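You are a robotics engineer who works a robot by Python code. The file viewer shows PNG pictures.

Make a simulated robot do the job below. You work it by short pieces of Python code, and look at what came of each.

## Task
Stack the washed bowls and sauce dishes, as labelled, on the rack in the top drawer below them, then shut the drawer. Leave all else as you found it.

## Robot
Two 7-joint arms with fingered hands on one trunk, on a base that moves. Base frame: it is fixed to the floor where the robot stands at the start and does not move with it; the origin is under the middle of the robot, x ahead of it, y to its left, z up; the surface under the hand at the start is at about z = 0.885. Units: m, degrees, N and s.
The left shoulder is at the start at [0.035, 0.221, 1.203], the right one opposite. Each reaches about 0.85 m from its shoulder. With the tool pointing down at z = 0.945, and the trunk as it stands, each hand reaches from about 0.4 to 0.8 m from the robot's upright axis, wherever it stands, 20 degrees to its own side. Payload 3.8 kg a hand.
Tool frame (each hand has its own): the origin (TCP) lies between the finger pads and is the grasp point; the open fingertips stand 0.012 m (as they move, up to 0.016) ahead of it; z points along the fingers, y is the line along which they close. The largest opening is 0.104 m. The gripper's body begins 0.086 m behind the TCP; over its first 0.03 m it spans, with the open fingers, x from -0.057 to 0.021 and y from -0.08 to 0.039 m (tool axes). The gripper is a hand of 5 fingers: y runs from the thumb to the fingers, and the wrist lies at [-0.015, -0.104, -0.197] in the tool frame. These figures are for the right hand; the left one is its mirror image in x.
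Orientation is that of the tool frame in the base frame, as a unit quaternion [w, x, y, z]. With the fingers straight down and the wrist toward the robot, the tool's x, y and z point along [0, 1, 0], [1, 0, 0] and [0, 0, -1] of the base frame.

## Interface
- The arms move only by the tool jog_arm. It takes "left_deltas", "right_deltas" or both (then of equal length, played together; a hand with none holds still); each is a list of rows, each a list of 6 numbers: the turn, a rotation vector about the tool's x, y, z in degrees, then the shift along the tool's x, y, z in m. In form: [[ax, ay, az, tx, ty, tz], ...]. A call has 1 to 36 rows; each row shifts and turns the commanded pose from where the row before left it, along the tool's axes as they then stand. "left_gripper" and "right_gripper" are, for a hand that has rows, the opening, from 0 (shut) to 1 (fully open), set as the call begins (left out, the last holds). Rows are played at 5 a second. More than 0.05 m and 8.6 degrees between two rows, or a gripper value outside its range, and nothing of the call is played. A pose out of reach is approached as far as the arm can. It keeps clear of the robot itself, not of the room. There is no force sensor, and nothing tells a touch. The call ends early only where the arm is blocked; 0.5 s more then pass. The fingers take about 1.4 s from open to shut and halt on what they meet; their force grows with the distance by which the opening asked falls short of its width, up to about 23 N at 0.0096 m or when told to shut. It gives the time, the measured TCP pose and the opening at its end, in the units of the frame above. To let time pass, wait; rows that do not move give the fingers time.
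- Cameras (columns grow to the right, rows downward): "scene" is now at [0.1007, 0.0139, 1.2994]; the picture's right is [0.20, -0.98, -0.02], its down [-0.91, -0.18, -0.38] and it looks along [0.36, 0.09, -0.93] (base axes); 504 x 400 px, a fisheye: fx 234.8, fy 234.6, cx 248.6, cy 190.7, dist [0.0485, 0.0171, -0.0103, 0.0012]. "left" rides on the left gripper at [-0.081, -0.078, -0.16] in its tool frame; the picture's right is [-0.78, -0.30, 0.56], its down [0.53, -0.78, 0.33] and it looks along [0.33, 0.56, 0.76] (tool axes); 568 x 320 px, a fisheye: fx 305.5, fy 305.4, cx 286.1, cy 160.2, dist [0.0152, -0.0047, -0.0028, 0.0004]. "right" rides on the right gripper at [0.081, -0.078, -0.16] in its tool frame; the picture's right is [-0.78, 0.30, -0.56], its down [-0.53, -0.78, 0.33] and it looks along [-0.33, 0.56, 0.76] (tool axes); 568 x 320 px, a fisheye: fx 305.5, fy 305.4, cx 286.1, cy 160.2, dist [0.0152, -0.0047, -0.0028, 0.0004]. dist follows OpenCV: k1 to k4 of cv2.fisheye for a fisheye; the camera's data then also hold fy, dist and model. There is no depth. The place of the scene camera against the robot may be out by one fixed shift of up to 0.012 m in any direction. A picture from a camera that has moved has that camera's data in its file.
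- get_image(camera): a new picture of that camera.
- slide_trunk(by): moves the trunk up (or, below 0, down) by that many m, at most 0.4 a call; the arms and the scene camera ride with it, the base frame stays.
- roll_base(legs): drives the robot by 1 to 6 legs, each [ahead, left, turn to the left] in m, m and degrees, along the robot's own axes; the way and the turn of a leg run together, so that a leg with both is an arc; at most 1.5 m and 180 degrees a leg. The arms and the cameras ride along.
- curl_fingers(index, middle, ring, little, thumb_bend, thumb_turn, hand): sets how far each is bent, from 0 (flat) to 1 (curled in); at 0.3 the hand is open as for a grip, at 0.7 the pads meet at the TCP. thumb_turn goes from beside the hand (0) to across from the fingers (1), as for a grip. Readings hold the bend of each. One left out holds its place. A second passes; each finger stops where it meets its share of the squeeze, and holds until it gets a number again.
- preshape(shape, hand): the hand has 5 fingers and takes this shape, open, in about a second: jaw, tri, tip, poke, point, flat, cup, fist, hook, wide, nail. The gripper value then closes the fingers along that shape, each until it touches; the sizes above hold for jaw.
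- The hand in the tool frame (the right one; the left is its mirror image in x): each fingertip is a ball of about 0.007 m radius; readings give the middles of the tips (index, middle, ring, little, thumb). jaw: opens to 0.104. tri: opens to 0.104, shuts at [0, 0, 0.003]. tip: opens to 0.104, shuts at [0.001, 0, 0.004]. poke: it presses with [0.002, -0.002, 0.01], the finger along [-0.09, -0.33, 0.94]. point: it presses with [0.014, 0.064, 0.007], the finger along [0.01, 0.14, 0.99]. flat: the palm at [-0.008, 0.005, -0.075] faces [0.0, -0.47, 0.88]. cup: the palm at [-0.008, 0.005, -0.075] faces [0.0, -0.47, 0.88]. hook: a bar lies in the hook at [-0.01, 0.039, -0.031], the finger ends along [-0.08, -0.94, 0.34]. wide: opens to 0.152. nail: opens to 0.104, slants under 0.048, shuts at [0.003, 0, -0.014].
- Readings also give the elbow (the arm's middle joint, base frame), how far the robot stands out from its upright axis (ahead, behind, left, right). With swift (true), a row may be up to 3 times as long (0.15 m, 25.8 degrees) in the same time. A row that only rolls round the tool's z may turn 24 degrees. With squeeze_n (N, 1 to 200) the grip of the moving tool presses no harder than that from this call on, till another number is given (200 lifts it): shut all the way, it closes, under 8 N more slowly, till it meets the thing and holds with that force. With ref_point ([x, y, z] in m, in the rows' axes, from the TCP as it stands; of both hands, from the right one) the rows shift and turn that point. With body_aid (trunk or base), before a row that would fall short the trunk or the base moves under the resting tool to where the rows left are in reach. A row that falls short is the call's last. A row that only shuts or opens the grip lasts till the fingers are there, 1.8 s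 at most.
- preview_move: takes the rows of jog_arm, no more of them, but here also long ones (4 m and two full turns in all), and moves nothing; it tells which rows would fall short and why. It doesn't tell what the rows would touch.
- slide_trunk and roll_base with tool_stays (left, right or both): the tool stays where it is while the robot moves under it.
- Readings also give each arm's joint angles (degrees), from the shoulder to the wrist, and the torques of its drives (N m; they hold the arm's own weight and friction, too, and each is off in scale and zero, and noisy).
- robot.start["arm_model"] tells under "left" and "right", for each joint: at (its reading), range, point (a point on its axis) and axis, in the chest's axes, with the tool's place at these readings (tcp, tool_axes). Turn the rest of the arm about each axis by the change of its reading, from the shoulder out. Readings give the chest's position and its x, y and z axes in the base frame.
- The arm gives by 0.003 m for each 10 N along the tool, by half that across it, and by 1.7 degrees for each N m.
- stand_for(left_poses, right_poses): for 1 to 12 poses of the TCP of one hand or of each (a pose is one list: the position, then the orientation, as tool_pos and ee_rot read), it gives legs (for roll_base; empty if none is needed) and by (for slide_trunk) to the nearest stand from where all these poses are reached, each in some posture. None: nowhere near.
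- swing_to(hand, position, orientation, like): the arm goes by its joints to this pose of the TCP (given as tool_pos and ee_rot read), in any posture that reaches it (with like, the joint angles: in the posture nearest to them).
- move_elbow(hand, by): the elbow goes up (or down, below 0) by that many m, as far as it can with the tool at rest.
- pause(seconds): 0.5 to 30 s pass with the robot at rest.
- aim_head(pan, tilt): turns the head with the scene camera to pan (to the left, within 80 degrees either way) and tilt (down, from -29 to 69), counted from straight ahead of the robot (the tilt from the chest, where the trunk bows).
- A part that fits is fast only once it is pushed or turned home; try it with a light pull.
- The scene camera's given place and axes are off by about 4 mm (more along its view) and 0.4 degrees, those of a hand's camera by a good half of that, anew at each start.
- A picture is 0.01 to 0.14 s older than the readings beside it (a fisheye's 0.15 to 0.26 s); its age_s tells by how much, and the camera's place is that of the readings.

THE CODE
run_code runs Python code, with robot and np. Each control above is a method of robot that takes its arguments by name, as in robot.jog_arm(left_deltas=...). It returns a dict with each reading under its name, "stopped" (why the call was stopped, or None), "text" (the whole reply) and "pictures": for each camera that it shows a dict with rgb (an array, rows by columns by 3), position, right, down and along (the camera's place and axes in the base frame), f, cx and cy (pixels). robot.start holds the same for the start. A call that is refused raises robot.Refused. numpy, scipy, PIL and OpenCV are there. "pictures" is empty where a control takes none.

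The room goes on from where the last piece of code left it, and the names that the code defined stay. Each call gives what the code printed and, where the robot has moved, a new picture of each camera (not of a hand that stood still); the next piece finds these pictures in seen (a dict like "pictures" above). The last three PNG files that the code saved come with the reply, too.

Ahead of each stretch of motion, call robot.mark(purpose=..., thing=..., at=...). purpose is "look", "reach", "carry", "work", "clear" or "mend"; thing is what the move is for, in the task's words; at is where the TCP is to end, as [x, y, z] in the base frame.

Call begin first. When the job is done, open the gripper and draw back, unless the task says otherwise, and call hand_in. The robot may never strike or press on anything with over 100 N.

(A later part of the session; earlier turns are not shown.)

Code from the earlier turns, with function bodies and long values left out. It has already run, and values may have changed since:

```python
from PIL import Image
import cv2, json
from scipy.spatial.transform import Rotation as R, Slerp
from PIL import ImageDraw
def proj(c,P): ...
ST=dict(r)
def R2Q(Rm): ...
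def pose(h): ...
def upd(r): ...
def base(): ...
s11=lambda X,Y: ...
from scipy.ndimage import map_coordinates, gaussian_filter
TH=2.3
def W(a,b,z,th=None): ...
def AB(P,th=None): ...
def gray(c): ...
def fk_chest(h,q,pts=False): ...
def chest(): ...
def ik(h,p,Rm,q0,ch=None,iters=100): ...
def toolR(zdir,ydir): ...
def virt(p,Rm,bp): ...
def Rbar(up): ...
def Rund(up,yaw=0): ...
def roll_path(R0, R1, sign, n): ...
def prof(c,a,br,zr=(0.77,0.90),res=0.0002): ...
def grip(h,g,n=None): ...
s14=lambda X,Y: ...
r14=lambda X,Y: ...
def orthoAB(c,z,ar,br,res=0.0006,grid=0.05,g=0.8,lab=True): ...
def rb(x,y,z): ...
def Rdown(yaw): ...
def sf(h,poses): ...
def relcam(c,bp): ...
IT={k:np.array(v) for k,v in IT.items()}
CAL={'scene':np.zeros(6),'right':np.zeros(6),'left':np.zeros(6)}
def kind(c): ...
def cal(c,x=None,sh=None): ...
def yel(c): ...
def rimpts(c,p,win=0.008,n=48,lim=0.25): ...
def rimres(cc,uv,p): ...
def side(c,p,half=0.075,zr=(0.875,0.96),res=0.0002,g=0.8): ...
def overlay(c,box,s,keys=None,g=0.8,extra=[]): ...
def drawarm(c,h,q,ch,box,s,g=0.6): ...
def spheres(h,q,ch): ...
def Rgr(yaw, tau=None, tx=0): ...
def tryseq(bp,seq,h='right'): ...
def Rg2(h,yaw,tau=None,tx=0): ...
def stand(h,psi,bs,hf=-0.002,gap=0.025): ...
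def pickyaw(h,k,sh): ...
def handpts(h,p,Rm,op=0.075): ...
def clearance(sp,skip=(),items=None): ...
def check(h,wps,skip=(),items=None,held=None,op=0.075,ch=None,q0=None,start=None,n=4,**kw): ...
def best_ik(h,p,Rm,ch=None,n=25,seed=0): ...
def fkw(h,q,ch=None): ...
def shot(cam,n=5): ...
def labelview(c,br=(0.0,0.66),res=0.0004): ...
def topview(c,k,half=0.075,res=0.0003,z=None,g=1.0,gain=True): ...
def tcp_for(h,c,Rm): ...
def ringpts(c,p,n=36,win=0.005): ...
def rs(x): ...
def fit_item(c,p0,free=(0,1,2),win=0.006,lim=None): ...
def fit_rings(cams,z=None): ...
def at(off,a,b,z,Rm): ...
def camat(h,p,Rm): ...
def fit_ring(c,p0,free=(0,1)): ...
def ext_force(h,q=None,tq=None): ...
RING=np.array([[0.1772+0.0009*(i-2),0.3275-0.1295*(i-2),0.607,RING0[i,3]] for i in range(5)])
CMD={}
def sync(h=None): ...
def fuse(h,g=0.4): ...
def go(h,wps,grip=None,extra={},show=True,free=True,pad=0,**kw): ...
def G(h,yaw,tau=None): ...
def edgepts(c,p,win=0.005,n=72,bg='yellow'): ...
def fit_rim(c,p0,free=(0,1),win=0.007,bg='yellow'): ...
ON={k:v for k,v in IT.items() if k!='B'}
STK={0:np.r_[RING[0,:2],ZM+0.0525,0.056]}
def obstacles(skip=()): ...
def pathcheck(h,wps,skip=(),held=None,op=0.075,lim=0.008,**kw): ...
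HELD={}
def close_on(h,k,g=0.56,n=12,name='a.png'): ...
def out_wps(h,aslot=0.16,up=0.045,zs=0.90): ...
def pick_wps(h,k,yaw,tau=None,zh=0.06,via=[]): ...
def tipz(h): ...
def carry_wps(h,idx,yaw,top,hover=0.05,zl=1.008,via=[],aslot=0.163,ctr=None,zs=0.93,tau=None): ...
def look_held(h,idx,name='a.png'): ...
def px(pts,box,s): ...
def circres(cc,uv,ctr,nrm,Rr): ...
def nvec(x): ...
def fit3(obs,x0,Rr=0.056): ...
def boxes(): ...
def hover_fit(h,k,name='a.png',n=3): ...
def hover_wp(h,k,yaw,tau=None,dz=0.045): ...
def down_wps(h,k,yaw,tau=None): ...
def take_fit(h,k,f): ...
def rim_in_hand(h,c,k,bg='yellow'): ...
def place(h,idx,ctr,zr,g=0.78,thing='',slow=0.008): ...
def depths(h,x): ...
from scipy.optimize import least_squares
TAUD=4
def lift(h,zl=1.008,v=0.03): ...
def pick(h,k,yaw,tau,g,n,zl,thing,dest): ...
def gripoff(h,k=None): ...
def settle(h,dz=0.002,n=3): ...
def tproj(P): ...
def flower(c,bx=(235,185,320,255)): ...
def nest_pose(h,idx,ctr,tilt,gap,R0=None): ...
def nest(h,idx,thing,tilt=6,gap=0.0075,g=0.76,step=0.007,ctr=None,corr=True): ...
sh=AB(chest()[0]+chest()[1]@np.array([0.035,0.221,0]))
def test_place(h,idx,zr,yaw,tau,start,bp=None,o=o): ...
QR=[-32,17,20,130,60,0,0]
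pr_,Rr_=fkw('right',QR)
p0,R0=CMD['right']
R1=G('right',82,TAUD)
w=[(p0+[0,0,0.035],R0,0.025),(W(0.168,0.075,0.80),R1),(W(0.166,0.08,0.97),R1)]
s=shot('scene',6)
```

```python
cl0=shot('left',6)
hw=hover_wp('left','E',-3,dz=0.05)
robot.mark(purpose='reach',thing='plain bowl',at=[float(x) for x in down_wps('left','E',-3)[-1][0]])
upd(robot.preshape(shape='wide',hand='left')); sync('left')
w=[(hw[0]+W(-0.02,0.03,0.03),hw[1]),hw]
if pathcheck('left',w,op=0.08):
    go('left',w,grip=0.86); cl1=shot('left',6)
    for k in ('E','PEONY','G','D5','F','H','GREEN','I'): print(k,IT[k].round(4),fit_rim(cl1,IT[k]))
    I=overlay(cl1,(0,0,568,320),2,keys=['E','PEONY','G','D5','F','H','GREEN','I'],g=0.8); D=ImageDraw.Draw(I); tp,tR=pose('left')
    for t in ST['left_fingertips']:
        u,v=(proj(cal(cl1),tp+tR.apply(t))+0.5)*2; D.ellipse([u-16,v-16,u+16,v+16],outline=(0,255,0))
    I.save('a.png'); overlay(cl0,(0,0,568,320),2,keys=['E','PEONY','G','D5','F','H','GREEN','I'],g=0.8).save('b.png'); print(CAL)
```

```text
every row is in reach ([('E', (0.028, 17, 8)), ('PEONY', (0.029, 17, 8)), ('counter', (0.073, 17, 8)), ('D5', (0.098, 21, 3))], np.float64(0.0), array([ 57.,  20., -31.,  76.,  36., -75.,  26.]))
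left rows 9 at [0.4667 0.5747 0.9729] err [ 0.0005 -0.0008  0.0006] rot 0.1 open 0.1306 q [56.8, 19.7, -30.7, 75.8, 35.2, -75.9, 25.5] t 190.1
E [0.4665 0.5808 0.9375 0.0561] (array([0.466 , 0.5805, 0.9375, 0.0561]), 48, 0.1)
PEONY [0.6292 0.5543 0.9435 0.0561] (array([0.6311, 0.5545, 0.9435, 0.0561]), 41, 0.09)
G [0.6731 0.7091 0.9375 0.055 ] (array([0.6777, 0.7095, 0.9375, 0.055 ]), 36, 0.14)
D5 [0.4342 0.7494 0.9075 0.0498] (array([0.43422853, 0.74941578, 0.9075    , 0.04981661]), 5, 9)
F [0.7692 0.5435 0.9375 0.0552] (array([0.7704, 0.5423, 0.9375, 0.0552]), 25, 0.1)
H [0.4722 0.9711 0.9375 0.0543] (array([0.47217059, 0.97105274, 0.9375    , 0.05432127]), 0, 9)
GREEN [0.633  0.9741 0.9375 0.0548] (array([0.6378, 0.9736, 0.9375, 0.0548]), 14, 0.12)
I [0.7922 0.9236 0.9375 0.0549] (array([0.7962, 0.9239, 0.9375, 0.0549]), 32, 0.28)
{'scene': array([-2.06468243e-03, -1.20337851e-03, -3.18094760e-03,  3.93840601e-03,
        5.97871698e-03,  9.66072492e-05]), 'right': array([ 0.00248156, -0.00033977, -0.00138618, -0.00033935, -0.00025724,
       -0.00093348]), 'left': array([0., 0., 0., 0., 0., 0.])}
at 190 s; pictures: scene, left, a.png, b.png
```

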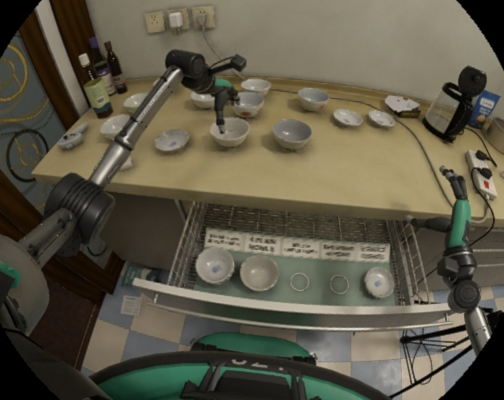

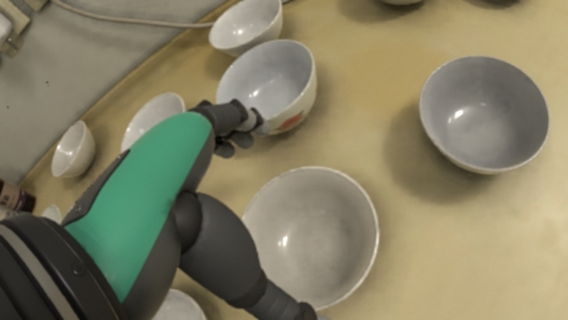

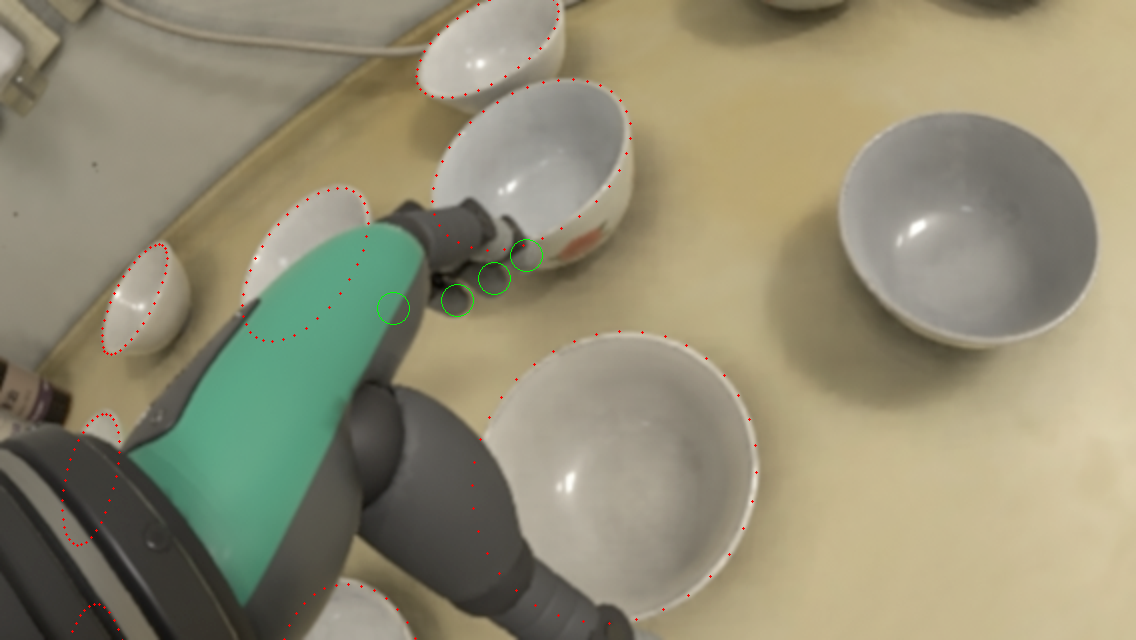

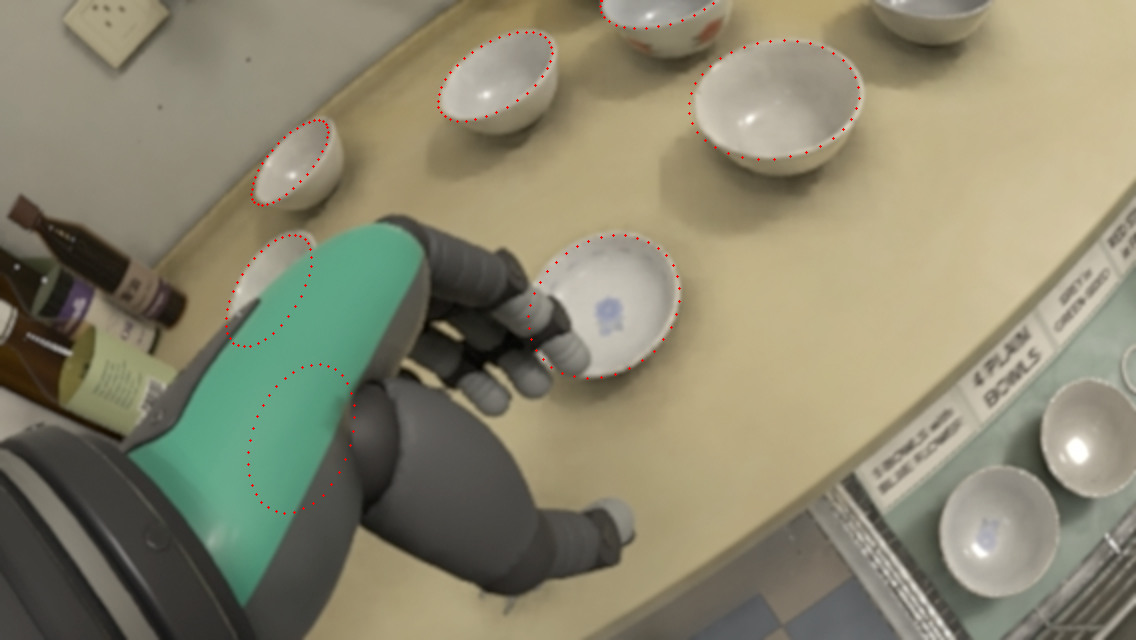

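```python
def lift(h,zl=1.008,v=0.03):
    k,o=HELD[h]; p0,R0=CMD[h]; c0=AB(p0+R0.apply(o))
    ok=go(h,[(p0+[0,0,0.007],R0,0.003),(p0+[0,0,zl-c0[2]],R0,v)],vstart=0.004,vend=0.03,free=False)
    print('tips',ST[h+'_fingertips']); ON.pop(k,None); return ok
f=fit_rim(cl1,IT['E'])[0]; take_fit('left','E',f)
c,x=pick('left','E',-3,None,0.6,10,1.0,'plain bowl',W(0.177,0.458,0.665))
```

```text
left rows 4 at [0.4665 0.5746 0.9236] err [ 0.0011 -0.0011  0.0013] rot 0.2 open 0.1306 q [52.5, 19.5, -31.3, 73.8, 33.8, -69.9, 24.5] t 191.3
opening 0.1103 tips [[-0.0068, 0.0649, -0.0005], [0.0108, 0.0619, 0.0016], [0.0279, 0.0571, -0.0002], [0.0432, 0.055, -0.0176], [0.0001, -0.066, -0.0019]]
rim [0.4675 0.5794 0.9375 0.0561] 23 0.13 map [0.4657 0.581  0.9375 0.0561] off [ 0.0014  0.0032 -0.0131] t 192.5
tips z [0.9271 0.9214 0.9196 0.9334 0.9267]
left rows 6 at [0.4673 0.5776 0.9881] err [0.0014 0.0023 0.0006] rot 0.2 open 0.0919 q [57.8, 19.7, -29.7, 76.4, 35.4, -77.7, 25.2] t 194.1
tips [[-0.0059, 0.0505, 0.0049], [0.0111, 0.0557, 0.0038], [0.0278, 0.0541, 0.0004], [0.0428, 0.053, -0.0166], [0.0004, -0.0505, 0.0039]]
few 0
at 195 s; pictures: scene, left, a.png
```

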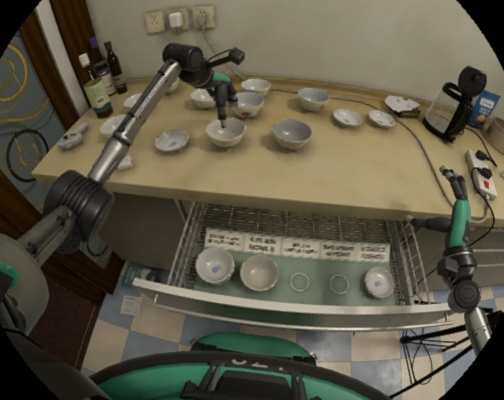

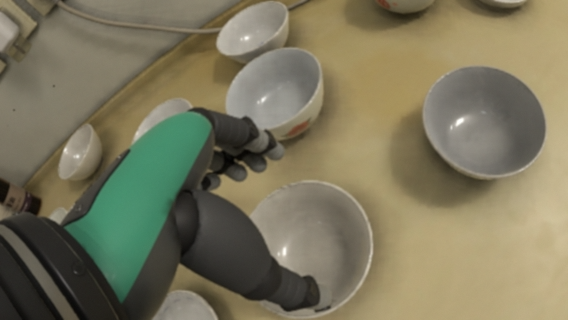

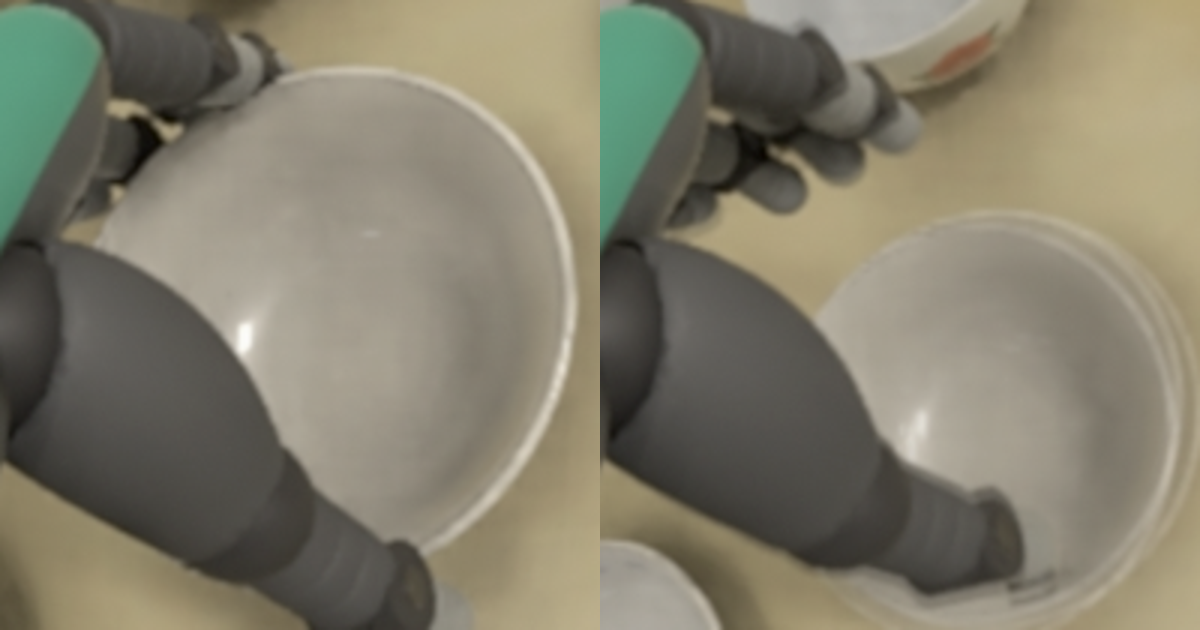

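```python
HELD.pop('left',None); ON['E']=IT['E']
cl2=shot('left',6); f=fit_rim(cl2,IT['E']); f=fit_rim(cl2,f[0]); print('E',f); 
overlay(cl2,(200,140,420,320),4,keys=[],extra=[f[0]],g=0.8).save('a.png')
cr=shot('right',10); cc=cal(cr); cam=AB(cc['position']); print(cam)
def sideview(c,p,half=0.07,res=0.0003):
    cc=cal(c); cam=AB(cc['position']); d=p[:2]-cam[:2]; d/=np.linalg.norm(d); e=np.array([d[1],-d[0]])
    U,Zz=np.meshgrid(np.arange(-half,half,res),np.arange(0.96,0.875,-res))
    uv=proj(cc,W(p[0]+U*e[0],p[1]+U*e[1],Zz)).astype(np.float32); im=cv2.remap(c['rgb'],uv[...,0],uv[...,1],cv2.INTER_CUBIC)
    I=Image.fromarray(im); D=ImageDraw.Draw(I,'RGBA')
    for z in np.arange(0.885,0.96,0.01): D.line([0,(0.96-z)/res,im.shape[1],(0.96-z)/res],fill=(255,0,0,60)); D.text((0,(0.96-z)/res),'%.3f'%z)
    for u in np.arange(-0.06,0.061,0.01): D.line([(u+half)/res,0,(u+half)/res,im.shape[0]],fill=(255,0,0,60))
    return np.array(I)
a_=[sideview(cr,IT[k]) for k in ('GREY','STAMP','F','D3')]
Image.fromarray(np.vstack([np.hstack(a_[:2]),np.hstack(a_[2:])])).save('b.png')
```

```text
E (array([0.4626, 0.591 , 0.9375, 0.0561]), 45, 0.24)
[0.06648671 0.16955388 1.03633893]
at 195 s; pictures: a.png, b.png
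```

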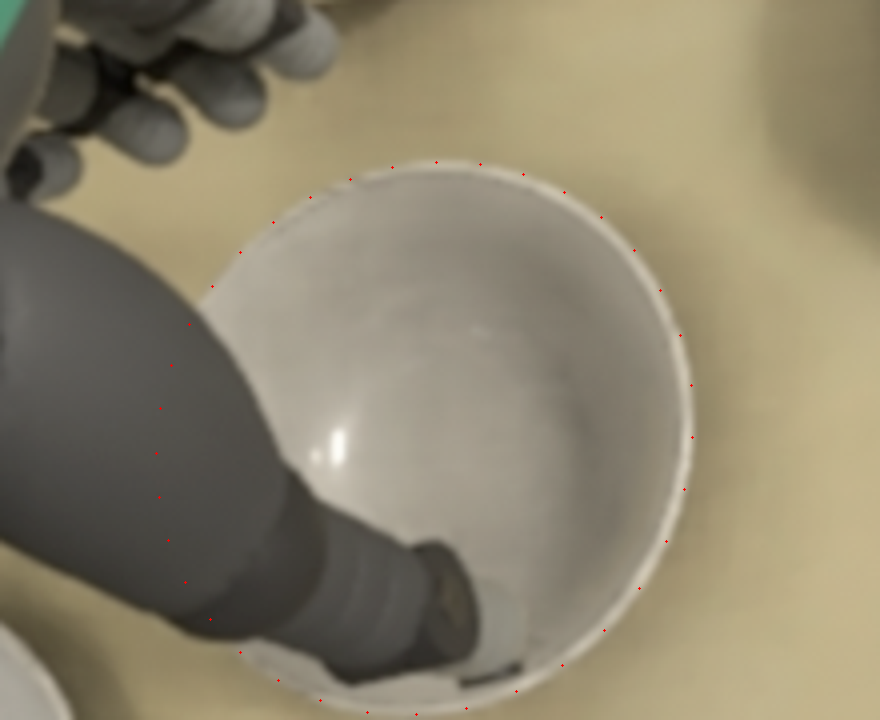

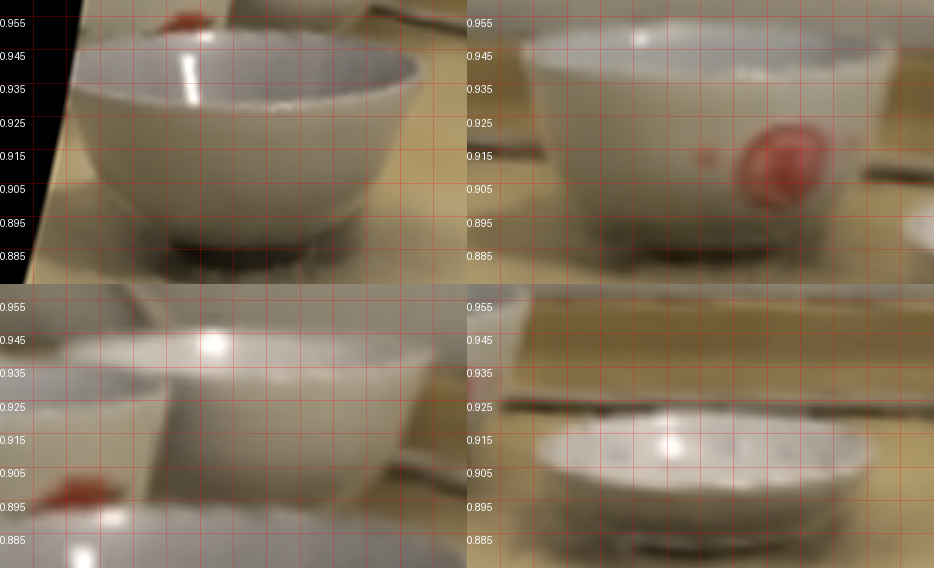

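```python
IT['E'][:2]=f[0][:2]; ON['E']=IT['E']
_handpts_wide=handpts; MODE={'left':'wide','right':'wide'}
def finger(x,op):
    t=np.clip((0.06-op)/0.052,-0.3,1)
    return [([x,op,0.004],0.0075),([x,op+0.001+0.008*t,-0.006+0.002*t],0.008),([x*1.1,0.052-0.022*t,-0.029+0.004*t],0.009),([x*1.1,0.039-0.011*t,-0.05],0.011),([x*1.1,0.026,-0.07],0.013)]
def handpts(h,p,Rm,op=0.075):
    if MODE[h]=='wide': return _handpts_wide(h,p,Rm,op)
    m=np.array([1 if h=='right' else -1,1,1]); out=finger(0.006,op)+finger(-0.011,op)+finger(-0.028,0.06)+[([v[0],v[1]-0.003,v[2]-0.02],r) for v,r in finger(-0.043,0.06)[:3]]
    t=np.clip((0.06-op)/0.052,0,1)
    out+=[([0,-op-0.001,0.003],0.009),([0,-0.056+0.039*t,-0.017],0.010),([0.002,-0.048+0.025*t,-0.033],0.011),([0.004,-0.041+0.012*t,-0.055],0.016),([0.005,-0.04,-0.085],0.02)]
    out+=[([-0.037,0.0,-0.095],0.021),([0.0,0.0,-0.095],0.024),([-0.035,-0.03,-0.11],0.023),([-0.035,-0.055,-0.115],0.023),([0.0,-0.057,-0.11],0.023)]
    return [(p+Rm.apply(np.array(v)*m),r_) for v,r_ in out]
PHI=24
def GN(h,yaw,tau,phi=None):
    s=1 if h=='right' else -1
    return Rdown(yaw+TH)*R.from_rotvec([-np.radians(PHI if phi is None else phi),0,0])*R.from_rotvec([0,s*np.radians(tau),0])
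def offN(h,tau,Rr=0.056,d=0.011,alpha=20,phi=None):
    """rim centre in the tool frame for the wall pinch"""
    s=1 if h=='right' else -1; Rm=GN(h,-TH,tau,phi); rm=Rr-0.0015-d*np.tan(np.radians(alpha))
    return np.array([-0.0015*s,0,0.0035])+Rm.inv().apply([rm,0,d])
MODE['left']='pinch'; MODE['right']='pinch'
ST_sim={0:np.array([0.176,0.588,0.71,0.056]),1:np.array([0.177,0.458,0.697,0.056]),2:np.array([0.177,0.329,0.672,0.056]),3:np.array([0.178,0.2,0.68,0.0565]),4:np.array([0.1795,0.075,0.666,0.051])}
def handonly(h,idx,zr,yaw,tau,items,op=0.018):
    Rm=GN(h,yaw,tau); p=at(offN(h,tau),RING[idx][0],RING[idx][1],zr,Rm); m=np.array([1 if h=='right' else -1,1,1]); T=lambda v:p+Rm.apply(np.array(v)*m)
    sp=[(T([0.081+0.0026,-0.078-0.0045,-0.16-0.006]),0.022)]+[(T([-0.015,-0.104+0.6*s,-0.197+0.8*s]),0.034) for s in (0.03,0.06,0.09)]+[(T([-0.015,-0.104,-0.197]),0.05)]+handpts(h,p,Rm,op)
    return sorted([(round(float(v[0]),3),k,v[1]) for k,v in clearance(sp,(),{'s%d'%i:v for i,v in items.items() if i!=idx}).items()])[:3]
for idx,zr in ((1,0.676),(0,0.689)):
  for yaw,tau in ((-50,35),(-55,30),(-60,25),(-60,30),(-65,20),(-65,25),(-70,15),(-70,20),(-80,8)):
    print(idx,yaw,tau,handonly('left',idx,zr,yaw,tau,{0:STK[0],1:ST_sim[1]}),handonly('left',idx,zr,yaw,tau,ST_sim)[:1])
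```

```text
1 -50 35 [(-0.009, 'railL', 4), (-0.007, 'panel', 0), (0.004, 's0', 25)] [(-0.021, 's0', 31)]
1 -55 30 [(-0.005, 'panel', 0), (0.0, 'railL', 4), (0.002, 's0', 25)] [(-0.016, 's0', 26)]
1 -60 25 [(-0.004, 'panel', 0), (-0.0, 's0', 24), (0.008, 'railL', 4)] [(-0.016, 's0', 26)]
1 -60 30 [(-0.001, 's0', 24), (0.0, 'railL', 4), (0.01, 'panel', 0)] [(-0.016, 's0', 26)]
1 -65 20 [(-0.004, 's0', 24), (-0.003, 'panel', 0), (0.016, 'railL', 4)] [(-0.016, 's0', 26)]
1 -65 25 [(-0.006, 's0', 24), (0.008, 'railL', 4), (0.011, 'panel', 0)] [(-0.016, 's0', 26)]
1 -70 15 [(-0.008, 's0', 24), (-0.003, 'panel', 0), (0.021, 'railL', 4)] [(-0.016, 's0', 26)]
1 -70 20 [(-0.009, 's0', 24), (0.012, 'panel', 0), (0.016, 'railL', 4)] [(-0.016, 's0', 26)]
1 -80 8 [(-0.009, 's0', 24), (0.008, 'panel', 0), (0.027, 'railL', 4)] [(-0.016, 's0', 26)]
0 -50 35 [(-0.013, 'railL', 28), (0.016, 'panel', 0), (0.044, 'frontrail', 27)] [(-0.013, 'railL', 28)]
0 -55 30 [(-0.014, 'railL', 26), (0.017, 'panel', 0), (0.049, 'frontrail', 27)] [(-0.014, 'railL', 26)]
0 -60 25 [(-0.015, 'railL', 26), (0.018, 'panel', 0), (0.053, 'frontrail', 27)] [(-0.015, 'railL', 26)]
0 -60 30 [(-0.016, 'railL', 26), (0.032, 'panel', 0), (0.059, 'frontrail', 26)] [(-0.016, 'railL', 26)]
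0 -65 20 [(-0.016, 'railL', 26), (0.019, 'panel', 0), (0.057, 'frontrail', 27)] [(-0.016, 'railL', 26)]
0 -65 25 [(-0.016, 'railL', 26), (0.033, 'panel', 0), (0.063, 'counter', 4)] [(-0.016, 'railL', 26)]
0 -70 15 [(-0.016, 'railL', 26), (0.021, 'panel', 0), (0.06, 'frontrail', 27)] [(-0.016, 'railL', 26)]
0 -70 20 [(-0.016, 'railL', 26), (0.034, 'panel', 0), (0.056, 'counter', 4)] [(-0.016, 'railL', 26)]
0 -80 8 [(-0.016, 'railL', 26), (0.034, 'panel', 0), (0.053, 'counter', 4)] [(-0.016, 'railL', 26)]
at 195 s; pictures: none, as the robot has not moved
```

```python
def handpts(h,p,Rm,op=0.075):
    if MODE[h]=='wide': return _handpts_wide(h,p,Rm,op)
    m=np.array([1 if h=='right' else -1,1,1]); out=finger(0.006,op)+finger(-0.011,op)+[([v[0],v[1],v[2]-0.004],r) for v,r in finger(-0.028,op)]+[([v[0],v[1],v[2]-0.017],r) for v,r in finger(-0.043,op)[:3]]
    t=np.clip((0.06-op)/0.052,0,1)
    out+=[([0,-op-0.001,0.003],0.009),([0,-0.056+0.039*t,-0.017],0.010),([0.002,-0.048+0.025*t,-0.033],0.011),([0.004,-0.041+0.012*t,-0.055],0.016),([0.005,-0.04,-0.085],0.02)]
    out+=[([-0.037,0.016,-0.085],0.021),([0.0,0.016,-0.085],0.024),([-0.035,-0.012,-0.11],0.024),([0,-0.012,-0.11],0.024),([-0.035,-0.055,-0.115],0.023),([0.0,-0.057,-0.11],0.023)]
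    return [(p+Rm.apply(np.array(v)*m),r_) for v,r_ in out]
PHI=24
def GF(h,yaw,tau,phi=None):
    s=1 if h=='right' else -1
    return Rdown(yaw+TH)*R.from_rotvec([np.radians(PHI if phi is None else phi),0,0])*R.from_rotvec([0,s*np.radians(tau),0])
def offF(h,tau,Rr=0.056,d=0.012,alpha=20,phi=None):
    s=1 if h=='right' else -1; Rm=GF(h,-TH,tau,phi); rm=Rr-0.0015-d*np.tan(np.radians(alpha))
    return np.array([-0.003*s,0,0.0035])+Rm.inv().apply([-rm,0,d])
def handonly(h,ctr,zr,yaw,tau,items,op=0.02):
    Rm=GF(h,yaw,tau); p=at(offF(h,tau),ctr[0],ctr[1],zr,Rm); m=np.array([1 if h=='right' else -1,1,1]); T=lambda v:p+Rm.apply(np.array(v)*m)
    sp=[(T([0.081+0.0026,-0.078-0.0045,-0.16-0.006]),0.022)]+[(T([-0.015,-0.104+0.6*s,-0.197+0.8*s]),0.034) for s in (0.03,0.06,0.09)]+[(T([-0.015,-0.104,-0.197]),0.055)]+handpts(h,p,Rm,op)
    return sorted([(round(float(v[0]),3),k,v[1]) for k,v in clearance(sp,(),items).items()])[:3], AB(T([-0.015,-0.104,-0.197])).round(3)
for idx,zr in ((2,0.658),(0,0.689)):
  for yaw,tau in ((0,10),(0,20),(-15,10),(-15,20),(-30,15),(15,15)):
    print(idx,yaw,tau,handonly('left',RING[idx],zr,yaw,tau,{'s%d'%i:v for i,v in ST_sim.items() if i!=idx}))
def chest_at(bp,dz=0,fw=0):
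    cp,cR=chest(); p,Rm=cp-np.r_[base()[:2],0],R.from_euler('z',bp[2]-base()[2],degrees=True)
    return np.r_[bp[0],bp[1],0]+Rm.apply(p)+[0,0,dz]+R.from_euler('z',bp[2],degrees=True).apply([fw,0,0]),Rm.as_matrix()@cR
def BP(a,b,psi): P=W(a,b,0); return (float(P[0]),float(P[1]),psi+TH)
def shoulder(h,bp): cp,cR=chest_at(bp); return cp+cR@np.array([0.035,0.221 if h=='left' else -0.221,0])
for nm,bp in (('S1',tuple(base())),('S2a',BP(-0.165,0.46,-88)),('S2b',BP(-0.165,0.64,-88)),('S3',BP(-0.125,0.825,-50))):
    sh=shoulder('left',bp); out=[]
    for k in ('E','H','GREY','PEONY','STAMP','F','G','GREEN','I'):
        best=[]
        for tau in (12,22):
            ds=[(np.linalg.norm(at(offF('left',tau),*IT[k][:3],GF('left',y,tau))+GF('left',y,tau).apply([0.015,-0.104,-0.197])-sh),y) for y in range(-60,240,10)]
            best.append('%.3f@%d'%min(ds))
        out.append(k+' '+'/'.join(best))
    print(nm,AB(sh).round(3),out)
```

```text
2 0 10 ([(0.01, 'counter', 4), (0.018, 'label', 12), (0.019, 'cab', 29)], array([0.212, 0.376, 0.867]))
2 0 20 ([(0.015, 'counter', 4), (0.017, 'label', 17), (0.02, 'cab', 29)], array([0.207, 0.409, 0.857]))
2 -15 10 ([(-0.0, 'counter', 4), (0.014, 'label', 17), (0.015, 'cab', 28)], array([0.222, 0.365, 0.867]))
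2 -15 20 ([(-0.005, 'counter', 4), (0.011, 'label', 22), (0.015, 'cab', 28)], array([0.227, 0.398, 0.857]))
2 -30 15 ([(-0.015, 'counter', 4), (0.011, 'cab', 28), (0.013, 'label', 17)], array([0.237, 0.368, 0.862]))
2 15 15 ([(0.018, 's1', 28), (0.019, 'counter', 0), (0.021, 'label', 7)], array([0.192, 0.399, 0.862]))
0 0 10 ([(0.013, 'counter', 4), (0.02, 'cab', 29), (0.032, 'railL', 28)], array([0.21 , 0.633, 0.898]))
0 0 20 ([(0.016, 'counter', 4), (0.017, 'railL', 28), (0.022, 'cab', 29)], array([0.206, 0.666, 0.888]))
0 -15 10 ([(0.002, 'counter', 4), (0.016, 'cab', 28), (0.039, 'label', 16)], array([0.221, 0.623, 0.898]))
0 -15 20 ([(-0.003, 'counter', 4), (0.017, 'cab', 28), (0.036, 'label', 21)], array([0.225, 0.656, 0.888]))
0 -30 15 ([(-0.013, 'counter', 4), (0.013, 'cab', 28), (0.037, 'label', 21)], array([0.236, 0.625, 0.893]))
0 15 15 ([(0.004, 'railL', 28), (0.02, 'counter', 0), (0.029, 'cab', 29)], array([0.191, 0.656, 0.893]))
S1 [-0.162  0.663  1.203] ['E 0.569@120/0.543@100', 'H 0.645@150/0.618@130', 'GREY 0.631@100/0.605@90', 'PEONY 0.738@110/0.711@100', 'STAMP 0.870@100/0.844@90', 'F 0.878@120/0.851@100', 'G 0.776@130/0.749@110', 'GREEN 0.793@140/0.766@130', 'I 0.928@140/0.901@120']
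S2a [0.057 0.438 1.203] ['E 0.375@140/0.350@130', 'H 0.616@170/0.589@160', 'GREY 0.365@120/0.340@100', 'PEONY 0.523@130/0.497@120', 'STAMP 0.599@110/0.573@100', 'F 0.659@130/0.633@120', 'G 0.613@150/0.587@130', 'GREEN 0.726@170/0.700@150', 'I 0.820@160/0.793@140']
S2b [0.057 0.618 1.203] ['E 0.348@120/0.324@100', 'H 0.486@160/0.460@150', 'GREY 0.414@100/0.389@80', 'PEONY 0.515@120/0.489@100', 'STAMP 0.651@100/0.625@80', 'F 0.656@120/0.629@100', 'G 0.563@130/0.537@120', 'GREEN 0.617@150/0.590@140', 'I 0.736@140/0.709@130']
S3 [0.064 0.944 1.203] ['E 0.473@80/0.447@70', 'H 0.351@130/0.326@110', 'GREY 0.621@70/0.595@60', 'PEONY 0.626@90/0.600@70', 'STAMP 0.829@80/0.803@60', 'F 0.750@90/0.724@80', 'G 0.593@100/0.567@90', 'GREEN 0.510@130/0.484@110', 'I 0.668@120/0.642@110']
at 195 s; pictures: none, as the robot has not moved
```

```python
WALL={k:(14 if k in('PEONY','STAMP') else 20) for k in IT}
def pinch_wps(h,k,yaw,tau,phi=None,d=0.012,back=0.04):
    Rm=GF(h,yaw,tau,phi); o=offF(h,tau,IT[k][3],d,WALL[k],phi); p=at(o,*IT[k][:3],Rm); z=Rm.apply([0,0,1]); up=z*0.5+np.array([0,0,-0.5]); up/=-up[2]
    return [(p-up*back,Rm,0.035),(p-up*0.012,Rm,0.02),(p,Rm,0.012)],o
def carryF_wps(h,idx,Rp,top,hover=0.05,zl=1.005,ctr=None,aslot=0.135,o=None,via=[]):
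    o=HELD[h][1] if o is None else o; ctr=RING[idx][:2] if ctr is None else ctr
    return list(via)+[(at(o,aslot+0.03,ctr[1],zl-0.005,Rp),Rp),(at(o,aslot,ctr[1],0.90,Rp),Rp),(at(o,aslot,ctr[1],max(0.775,top+hover+0.012),Rp),Rp),(at(o,ctr[0],ctr[1],top+hover,Rp),Rp,0.03)]
w,o=pinch_wps('left','E',60,18); print(o.round(4),AB(w[-1][0]).round(4))
pathcheck('left',w,skip=('E',),op=0.024)
Tc=np.array([[-0.006,0.009,0.004],[0.011,0.009,0.004],[0.027,0.004,0],[0.042,0.0,-0.012],[0,-0.009,0.003]]); P=AB(w[-1][0]+w[-1][1].apply(Tc)); print('depth',(0.9375-P[:,2]).round(4),'radial',np.linalg.norm(P[:,:2]-IT['E'][:2],axis=1).round(4))
for yaw in (0,6,12):
  for hov in (0.05,0.07):
    Rp=GF('left',yaw,18); w2=w+[(w[-1][0]+[0,0,0.07],w[-1][1])]+carryF_wps('left',1,Rp,0.658,hover=hov,o=o)+[(at(o,0.177,0.458,0.678,Rp),Rp)]
    print(yaw,hov,end=' '); pathcheck('left',w2,skip=('E','stack1'),op=0.012)
```

```text
[ 0.0059 -0.0508  0.0125] [0.4901 0.6351 0.9294]
every row is in reach ([('D5', (0.017, 29, 14)), ('counter', (0.019, 23, 14)), ('cab', (0.064, 23, 14)), ('PEONY', (0.079, 14, 3))], np.float64(0.0002), array([ 61.,  11., -23.,  56.,  17., -89.,  80.]))
depth [0.0136 0.0184 0.0174 0.0095 0.0071] radial [0.06   0.0577 0.0574 0.0662 0.0427]
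0 0.05 every row is in reach ([('counter', (0.012, 39, 31)), ('cab', (0.02, 37, 33)), ('D5', (0.026, 29, 13)), ('label', (0.033, 25, 33))], np.float64(0.0002), array([ 21.,  15., -42.,  83.,  25., -65.,  46.]))
0 0.07 every row is in reach ([('counter', (0.007, 39, 31)), ('cab', (0.02, 37, 33)), ('D5', (0.026, 29, 13)), ('label', (0.033, 25, 33))], np.float64(0.0002), array([ 21.,  15., -42.,  83.,  25., -65.,  46.]))
6 0.05 every row is in reach ([('counter', (0.015, 39, 31)), ('cab', (0.023, 37, 33)), ('D5', (0.027, 29, 13)), ('panel', (0.035, 10, 33))], np.float64(0.0002), array([ 20.,  17., -43.,  85.,  23., -65.,  54.]))
6 0.07 every row is in reach ([('counter', (0.01, 39, 31)), ('cab', (0.023, 37, 33)), ('D5', (0.027, 29, 13)), ('panel', (0.035, 10, 33))], np.float64(0.0002), array([ 20.,  17., -43.,  85.,  23., -65.,  54.]))
12 0.05 every row is in reach ([('counter', (0.018, 39, 31)), ('cab', (0.027, 37, 33)), ('D5', (0.027, 29, 13)), ('stack0', (0.028, 28, 33))], np.float64(0.0002), array([ 20.,  19., -45.,  87.,  22., -65.,  63.]))
12 0.07 every row is in reach ([('counter', (0.013, 39, 31)), ('cab', (0.027, 37, 33)), ('D5', (0.027, 29, 13)), ('stack0', (0.028, 28, 33))], np.float64(0.0002), array([ 20.,  19., -45.,  87.,  21., -65.,  62.]))
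at 195 s; pictures: scene
```

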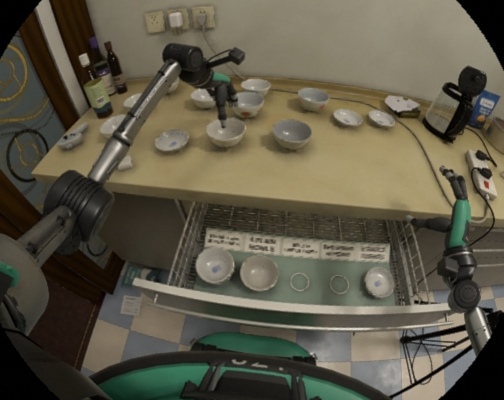

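```python
w,o=pinch_wps('left','E',65,12,d=0.0115)
if pathcheck('left',w,skip=('E',),op=0.024):
    robot.mark(purpose='mend',thing='plain bowl',at=[float(x) for x in w[-1][0]])
    go('left',w,grip=0.24); ca=shot('left',4); print(ST['left_fingertips'],fit_rim(ca,IT['E']))
    upd(robot.jog_arm(left_deltas=[[0.]*6],left_gripper=0.0,squeeze_n=20)); HELD['left']=('E',o)
    cb=shot('left',4); print(ST['left_opening'],ST['left_fingertips'],ST['left_bend'],AB(pose('left')[0]-CMD['left'][0]).round(4),ST['time'],fit_rim(cb,IT['E']))
    Image.fromarray(np.vstack([np.array(overlay(x,(120,110,460,320),3,keys=['E'],g=0.75)) for x in (ca,cb)])).save('a.png')
```

```text
every row is in reach ([('D5', (0.018, 29, 14)), ('counter', (0.022, 18, 14)), ('cab', (0.067, 18, 14)), ('PEONY', (0.08, 14, 3))], np.float64(0.0002), array([ 66.,   9., -25.,  49.,  16., -93.,  82.]))
left rows 15 at [0.487  0.6387 0.9289] err [ 0.0004  0.0014 -0.0008] rot 0.3 open 0.0376 q [65.9, 8.9, -23.4, 48.4, 14.8, -92.3, 81.1] t 198.4
[[-0.0056, 0.0252, 0.0044], [0.0108, 0.0262, 0.0048], [0.0278, 0.0263, 0.0], [0.0424, 0.0285, -0.0124], [-0.0003, -0.0266, 0.0029]] (array([0.4606, 0.588 , 0.9375, 0.0561]), 22, 0.23)
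0.0027 [[-0.0058, 0.0056, 0.0032], [0.0126, 0.0044, 0.0029], [0.0283, 0.0019, 0.0012], [0.0416, 0.0038, -0.0118], [-0.0001, -0.0072, 0.0011]] [0.71, 0.71, 0.71, 0.71, 0.68, 1.0] [ 0.0003  0.0009 -0.0001] 200.4 (array([0.4631, 0.5917, 0.9375, 0.0561]), 23, 0.21)
at 200 s; pictures: scene, left, a.png
```

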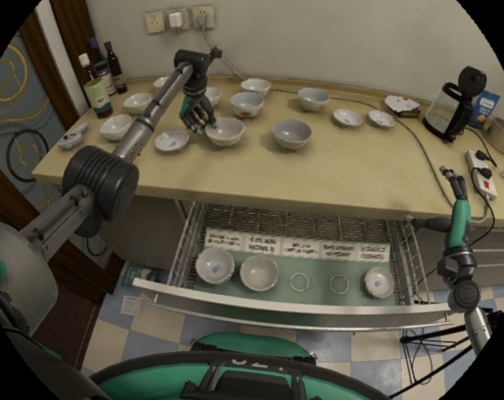

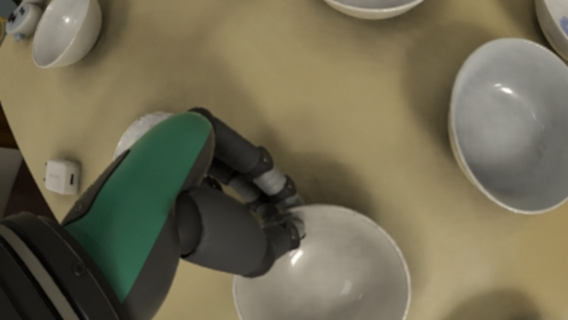

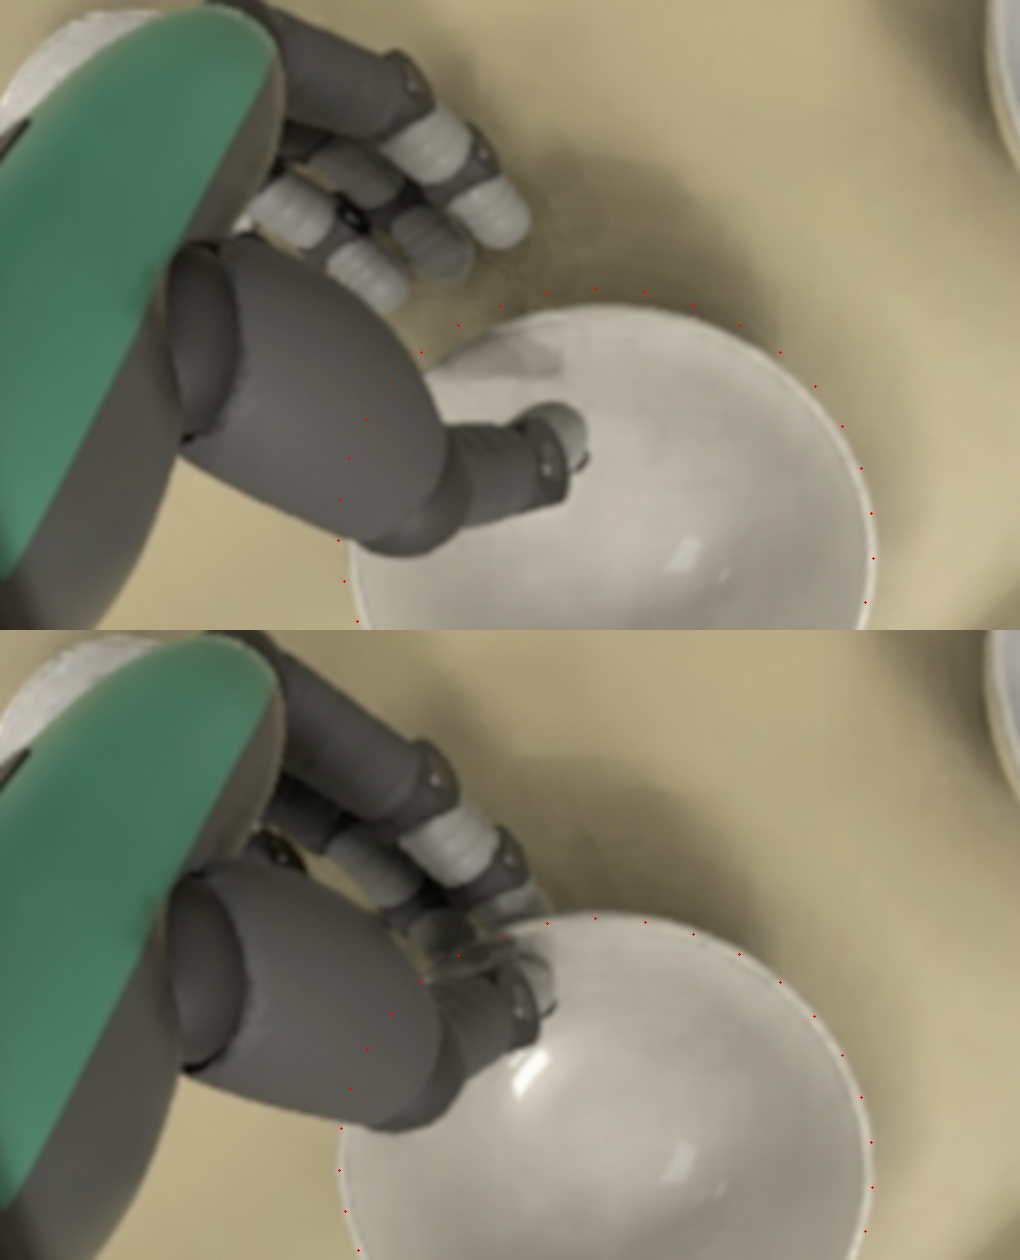

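```python
def rimF(h,c,k,x0=None,bg='yellow',show=True):
    tp,tR=pose(h); best=None; pinch=tp+tR.apply([0,0,0]); c0=tp+tR.apply(HELD[h][1]); Rr=IT[k][3]; cc=cal(c)
    n0=tR.apply(NRM[h]) if h in NRM else np.array([0,0,1.]); im=c['rgb'].astype(float); Lm=gaussian_filter(im.mean(-1),0.6)
    F=gaussian_filter(im[...,2]-0.62*im[...,0] if bg=='yellow' else im[...,0]-0.62*im[...,1],0.6)
    def pts(ctr,n,win):
        e1=np.cross(n,[0,1,0]); e1/=np.linalg.norm(e1); e2=np.cross(n,e1); out=[]
        for t in np.linspace(0,2*np.pi,120,endpoint=False):
            e=e1*np.cos(t)+e2*np.sin(t); s=np.linspace(-win,win,61); uv=proj(cc,ctr+(Rr+s)[:,None]*e)
            if np.linalg.norm(ctr+Rr*e-pinch)<0.025 or uv.min()<1 or uv[:,0].max()>566 or uv[:,1].max()>318: continue
            co=[uv[:,1],uv[:,0]]
            if map_coordinates(Lm,co,order=1).min()<62: continue
            pr=map_coordinates(F,co,order=3,prefilter=False); g=-np.gradient(pr); i=5+np.argmax(g[5:-5])
            if pr[:max(i-3,1)].mean()-pr[i+4:].mean()<8 or i in (5,55): continue
            out.append(uv[i])
        return np.array(out).reshape(-1,2)
    nab=AB(n0); x=np.r_[AB(c0),nab[:2]]; y_=tR.apply([0,1,0]); y_[2]=0; y_/=np.linalg.norm(y_); anchor=c0+Rr*y_
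    for win in (0.012,0.005):
        uv=pts(W(*x[:3]),nvec(x[3:]),win)
        if len(uv)<10: print('few',len(uv)); return None
        def f(x):
            n=nvec(x[3:]); ctr=W(*x[:3]); e=y_-n*(y_@n); e/=np.linalg.norm(e)
            return np.r_[circres(cc,uv,ctr,n,Rr),(ctr+Rr*e-anchor)/0.004,(x[3:]-nab[:2])/0.4]
        s_=least_squares(f,x,x_scale=[.002]*3+[.03]*2,loss='cauchy',f_scale=0.7); x=s_.x
    n=nvec(x[3:]); print('rim',x.round(4),'n',len(uv),'res %.2f'%np.median(np.abs(s_.fun[:len(uv)])),'off',tR.inv().apply(W(*x[:3])-tp).round(4),'droop %.1f side %.1f'%(-np.degrees(np.arcsin(n@y_)),np.degrees(np.arcsin(n@np.cross([0,0,1],y_)))))
    return x
NRM={}
def drawrim(c,x,Rr,bx,s=3,extra=[],g=0.75):
    I=overlay(c,bx,s,keys=[],extra=extra,g=g); D=ImageDraw.Draw(I)
    if x is not None:
        n=nvec(x[3:]); e1=np.cross(n,[0,1,0]); e1/=np.linalg.norm(e1); e2=np.cross(n,e1); t=np.linspace(0,6.283,48)[:,None]
        for u,v in (proj(cal(c),W(*x[:3])+Rr*(e1*np.cos(t)+e2*np.sin(t)))-bx[:2]+0.5)*s-0.5: D.ellipse([u-1,v-1,u+1,v+1],fill=(0,0,255))
    return I
x=rimF('left',cb,'E')
robot.mark(purpose='carry',thing='plain bowl',at=[float(v) for v in W(0.228,0.46,0.67)])
p0,R0=CMD['left']; go('left',[(p0+[0,0,0.03],R0,0.012)],vstart=0.008,vend=0.015,free=False)
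c1_=shot('left',4); x=rimF('left',c1_,'E'); print(ST['left_opening'],ST['left_fingertips'])
if x is not None: depths('left',x)
drawrim(c1_,x,0.056,(120,110,460,320)).save('a.png'); s=shot('scene',4); drawrim(s,x,0.056,(180,85,270,160),10).save('b.png')
```

```text
rim [0.4632 0.592  0.9384 0.018  0.0271] n 36 res 0.04 off [ 0.0046 -0.0515  0.0124] droop -1.8 side -0.3
left rows 3 at [0.4881 0.6375 0.9578] err [ 0.0013 -0.0003 -0.0016] rot 0.2 open 0.0004 q [68.6, 9.8, -25.2, 49.6, 17.1, -95.5, 81.7] t 201.5
rim [ 0.4655  0.5872  0.9571 -0.003  -0.1592] n 49 res 0.05 off [ 0.0042 -0.0501  0.0227] droop 8.4 side -3.7
0.0004 [[-0.0078, 0.0029, 0.0026], [0.0106, 0.004, 0.0029], [0.0279, -0.0018, 0.0002], [0.0426, 0.0018, -0.0124], [0.0002, -0.0083, 0.0023]]
off [ 0.0042 -0.0501  0.0227] depth [0.0092 0.0144 0.0133 0.0085 0.0049] radial [0.0572 0.0561 0.0568 0.073  0.0464]
at 201 s; pictures: scene, left, a.png, b.png
```

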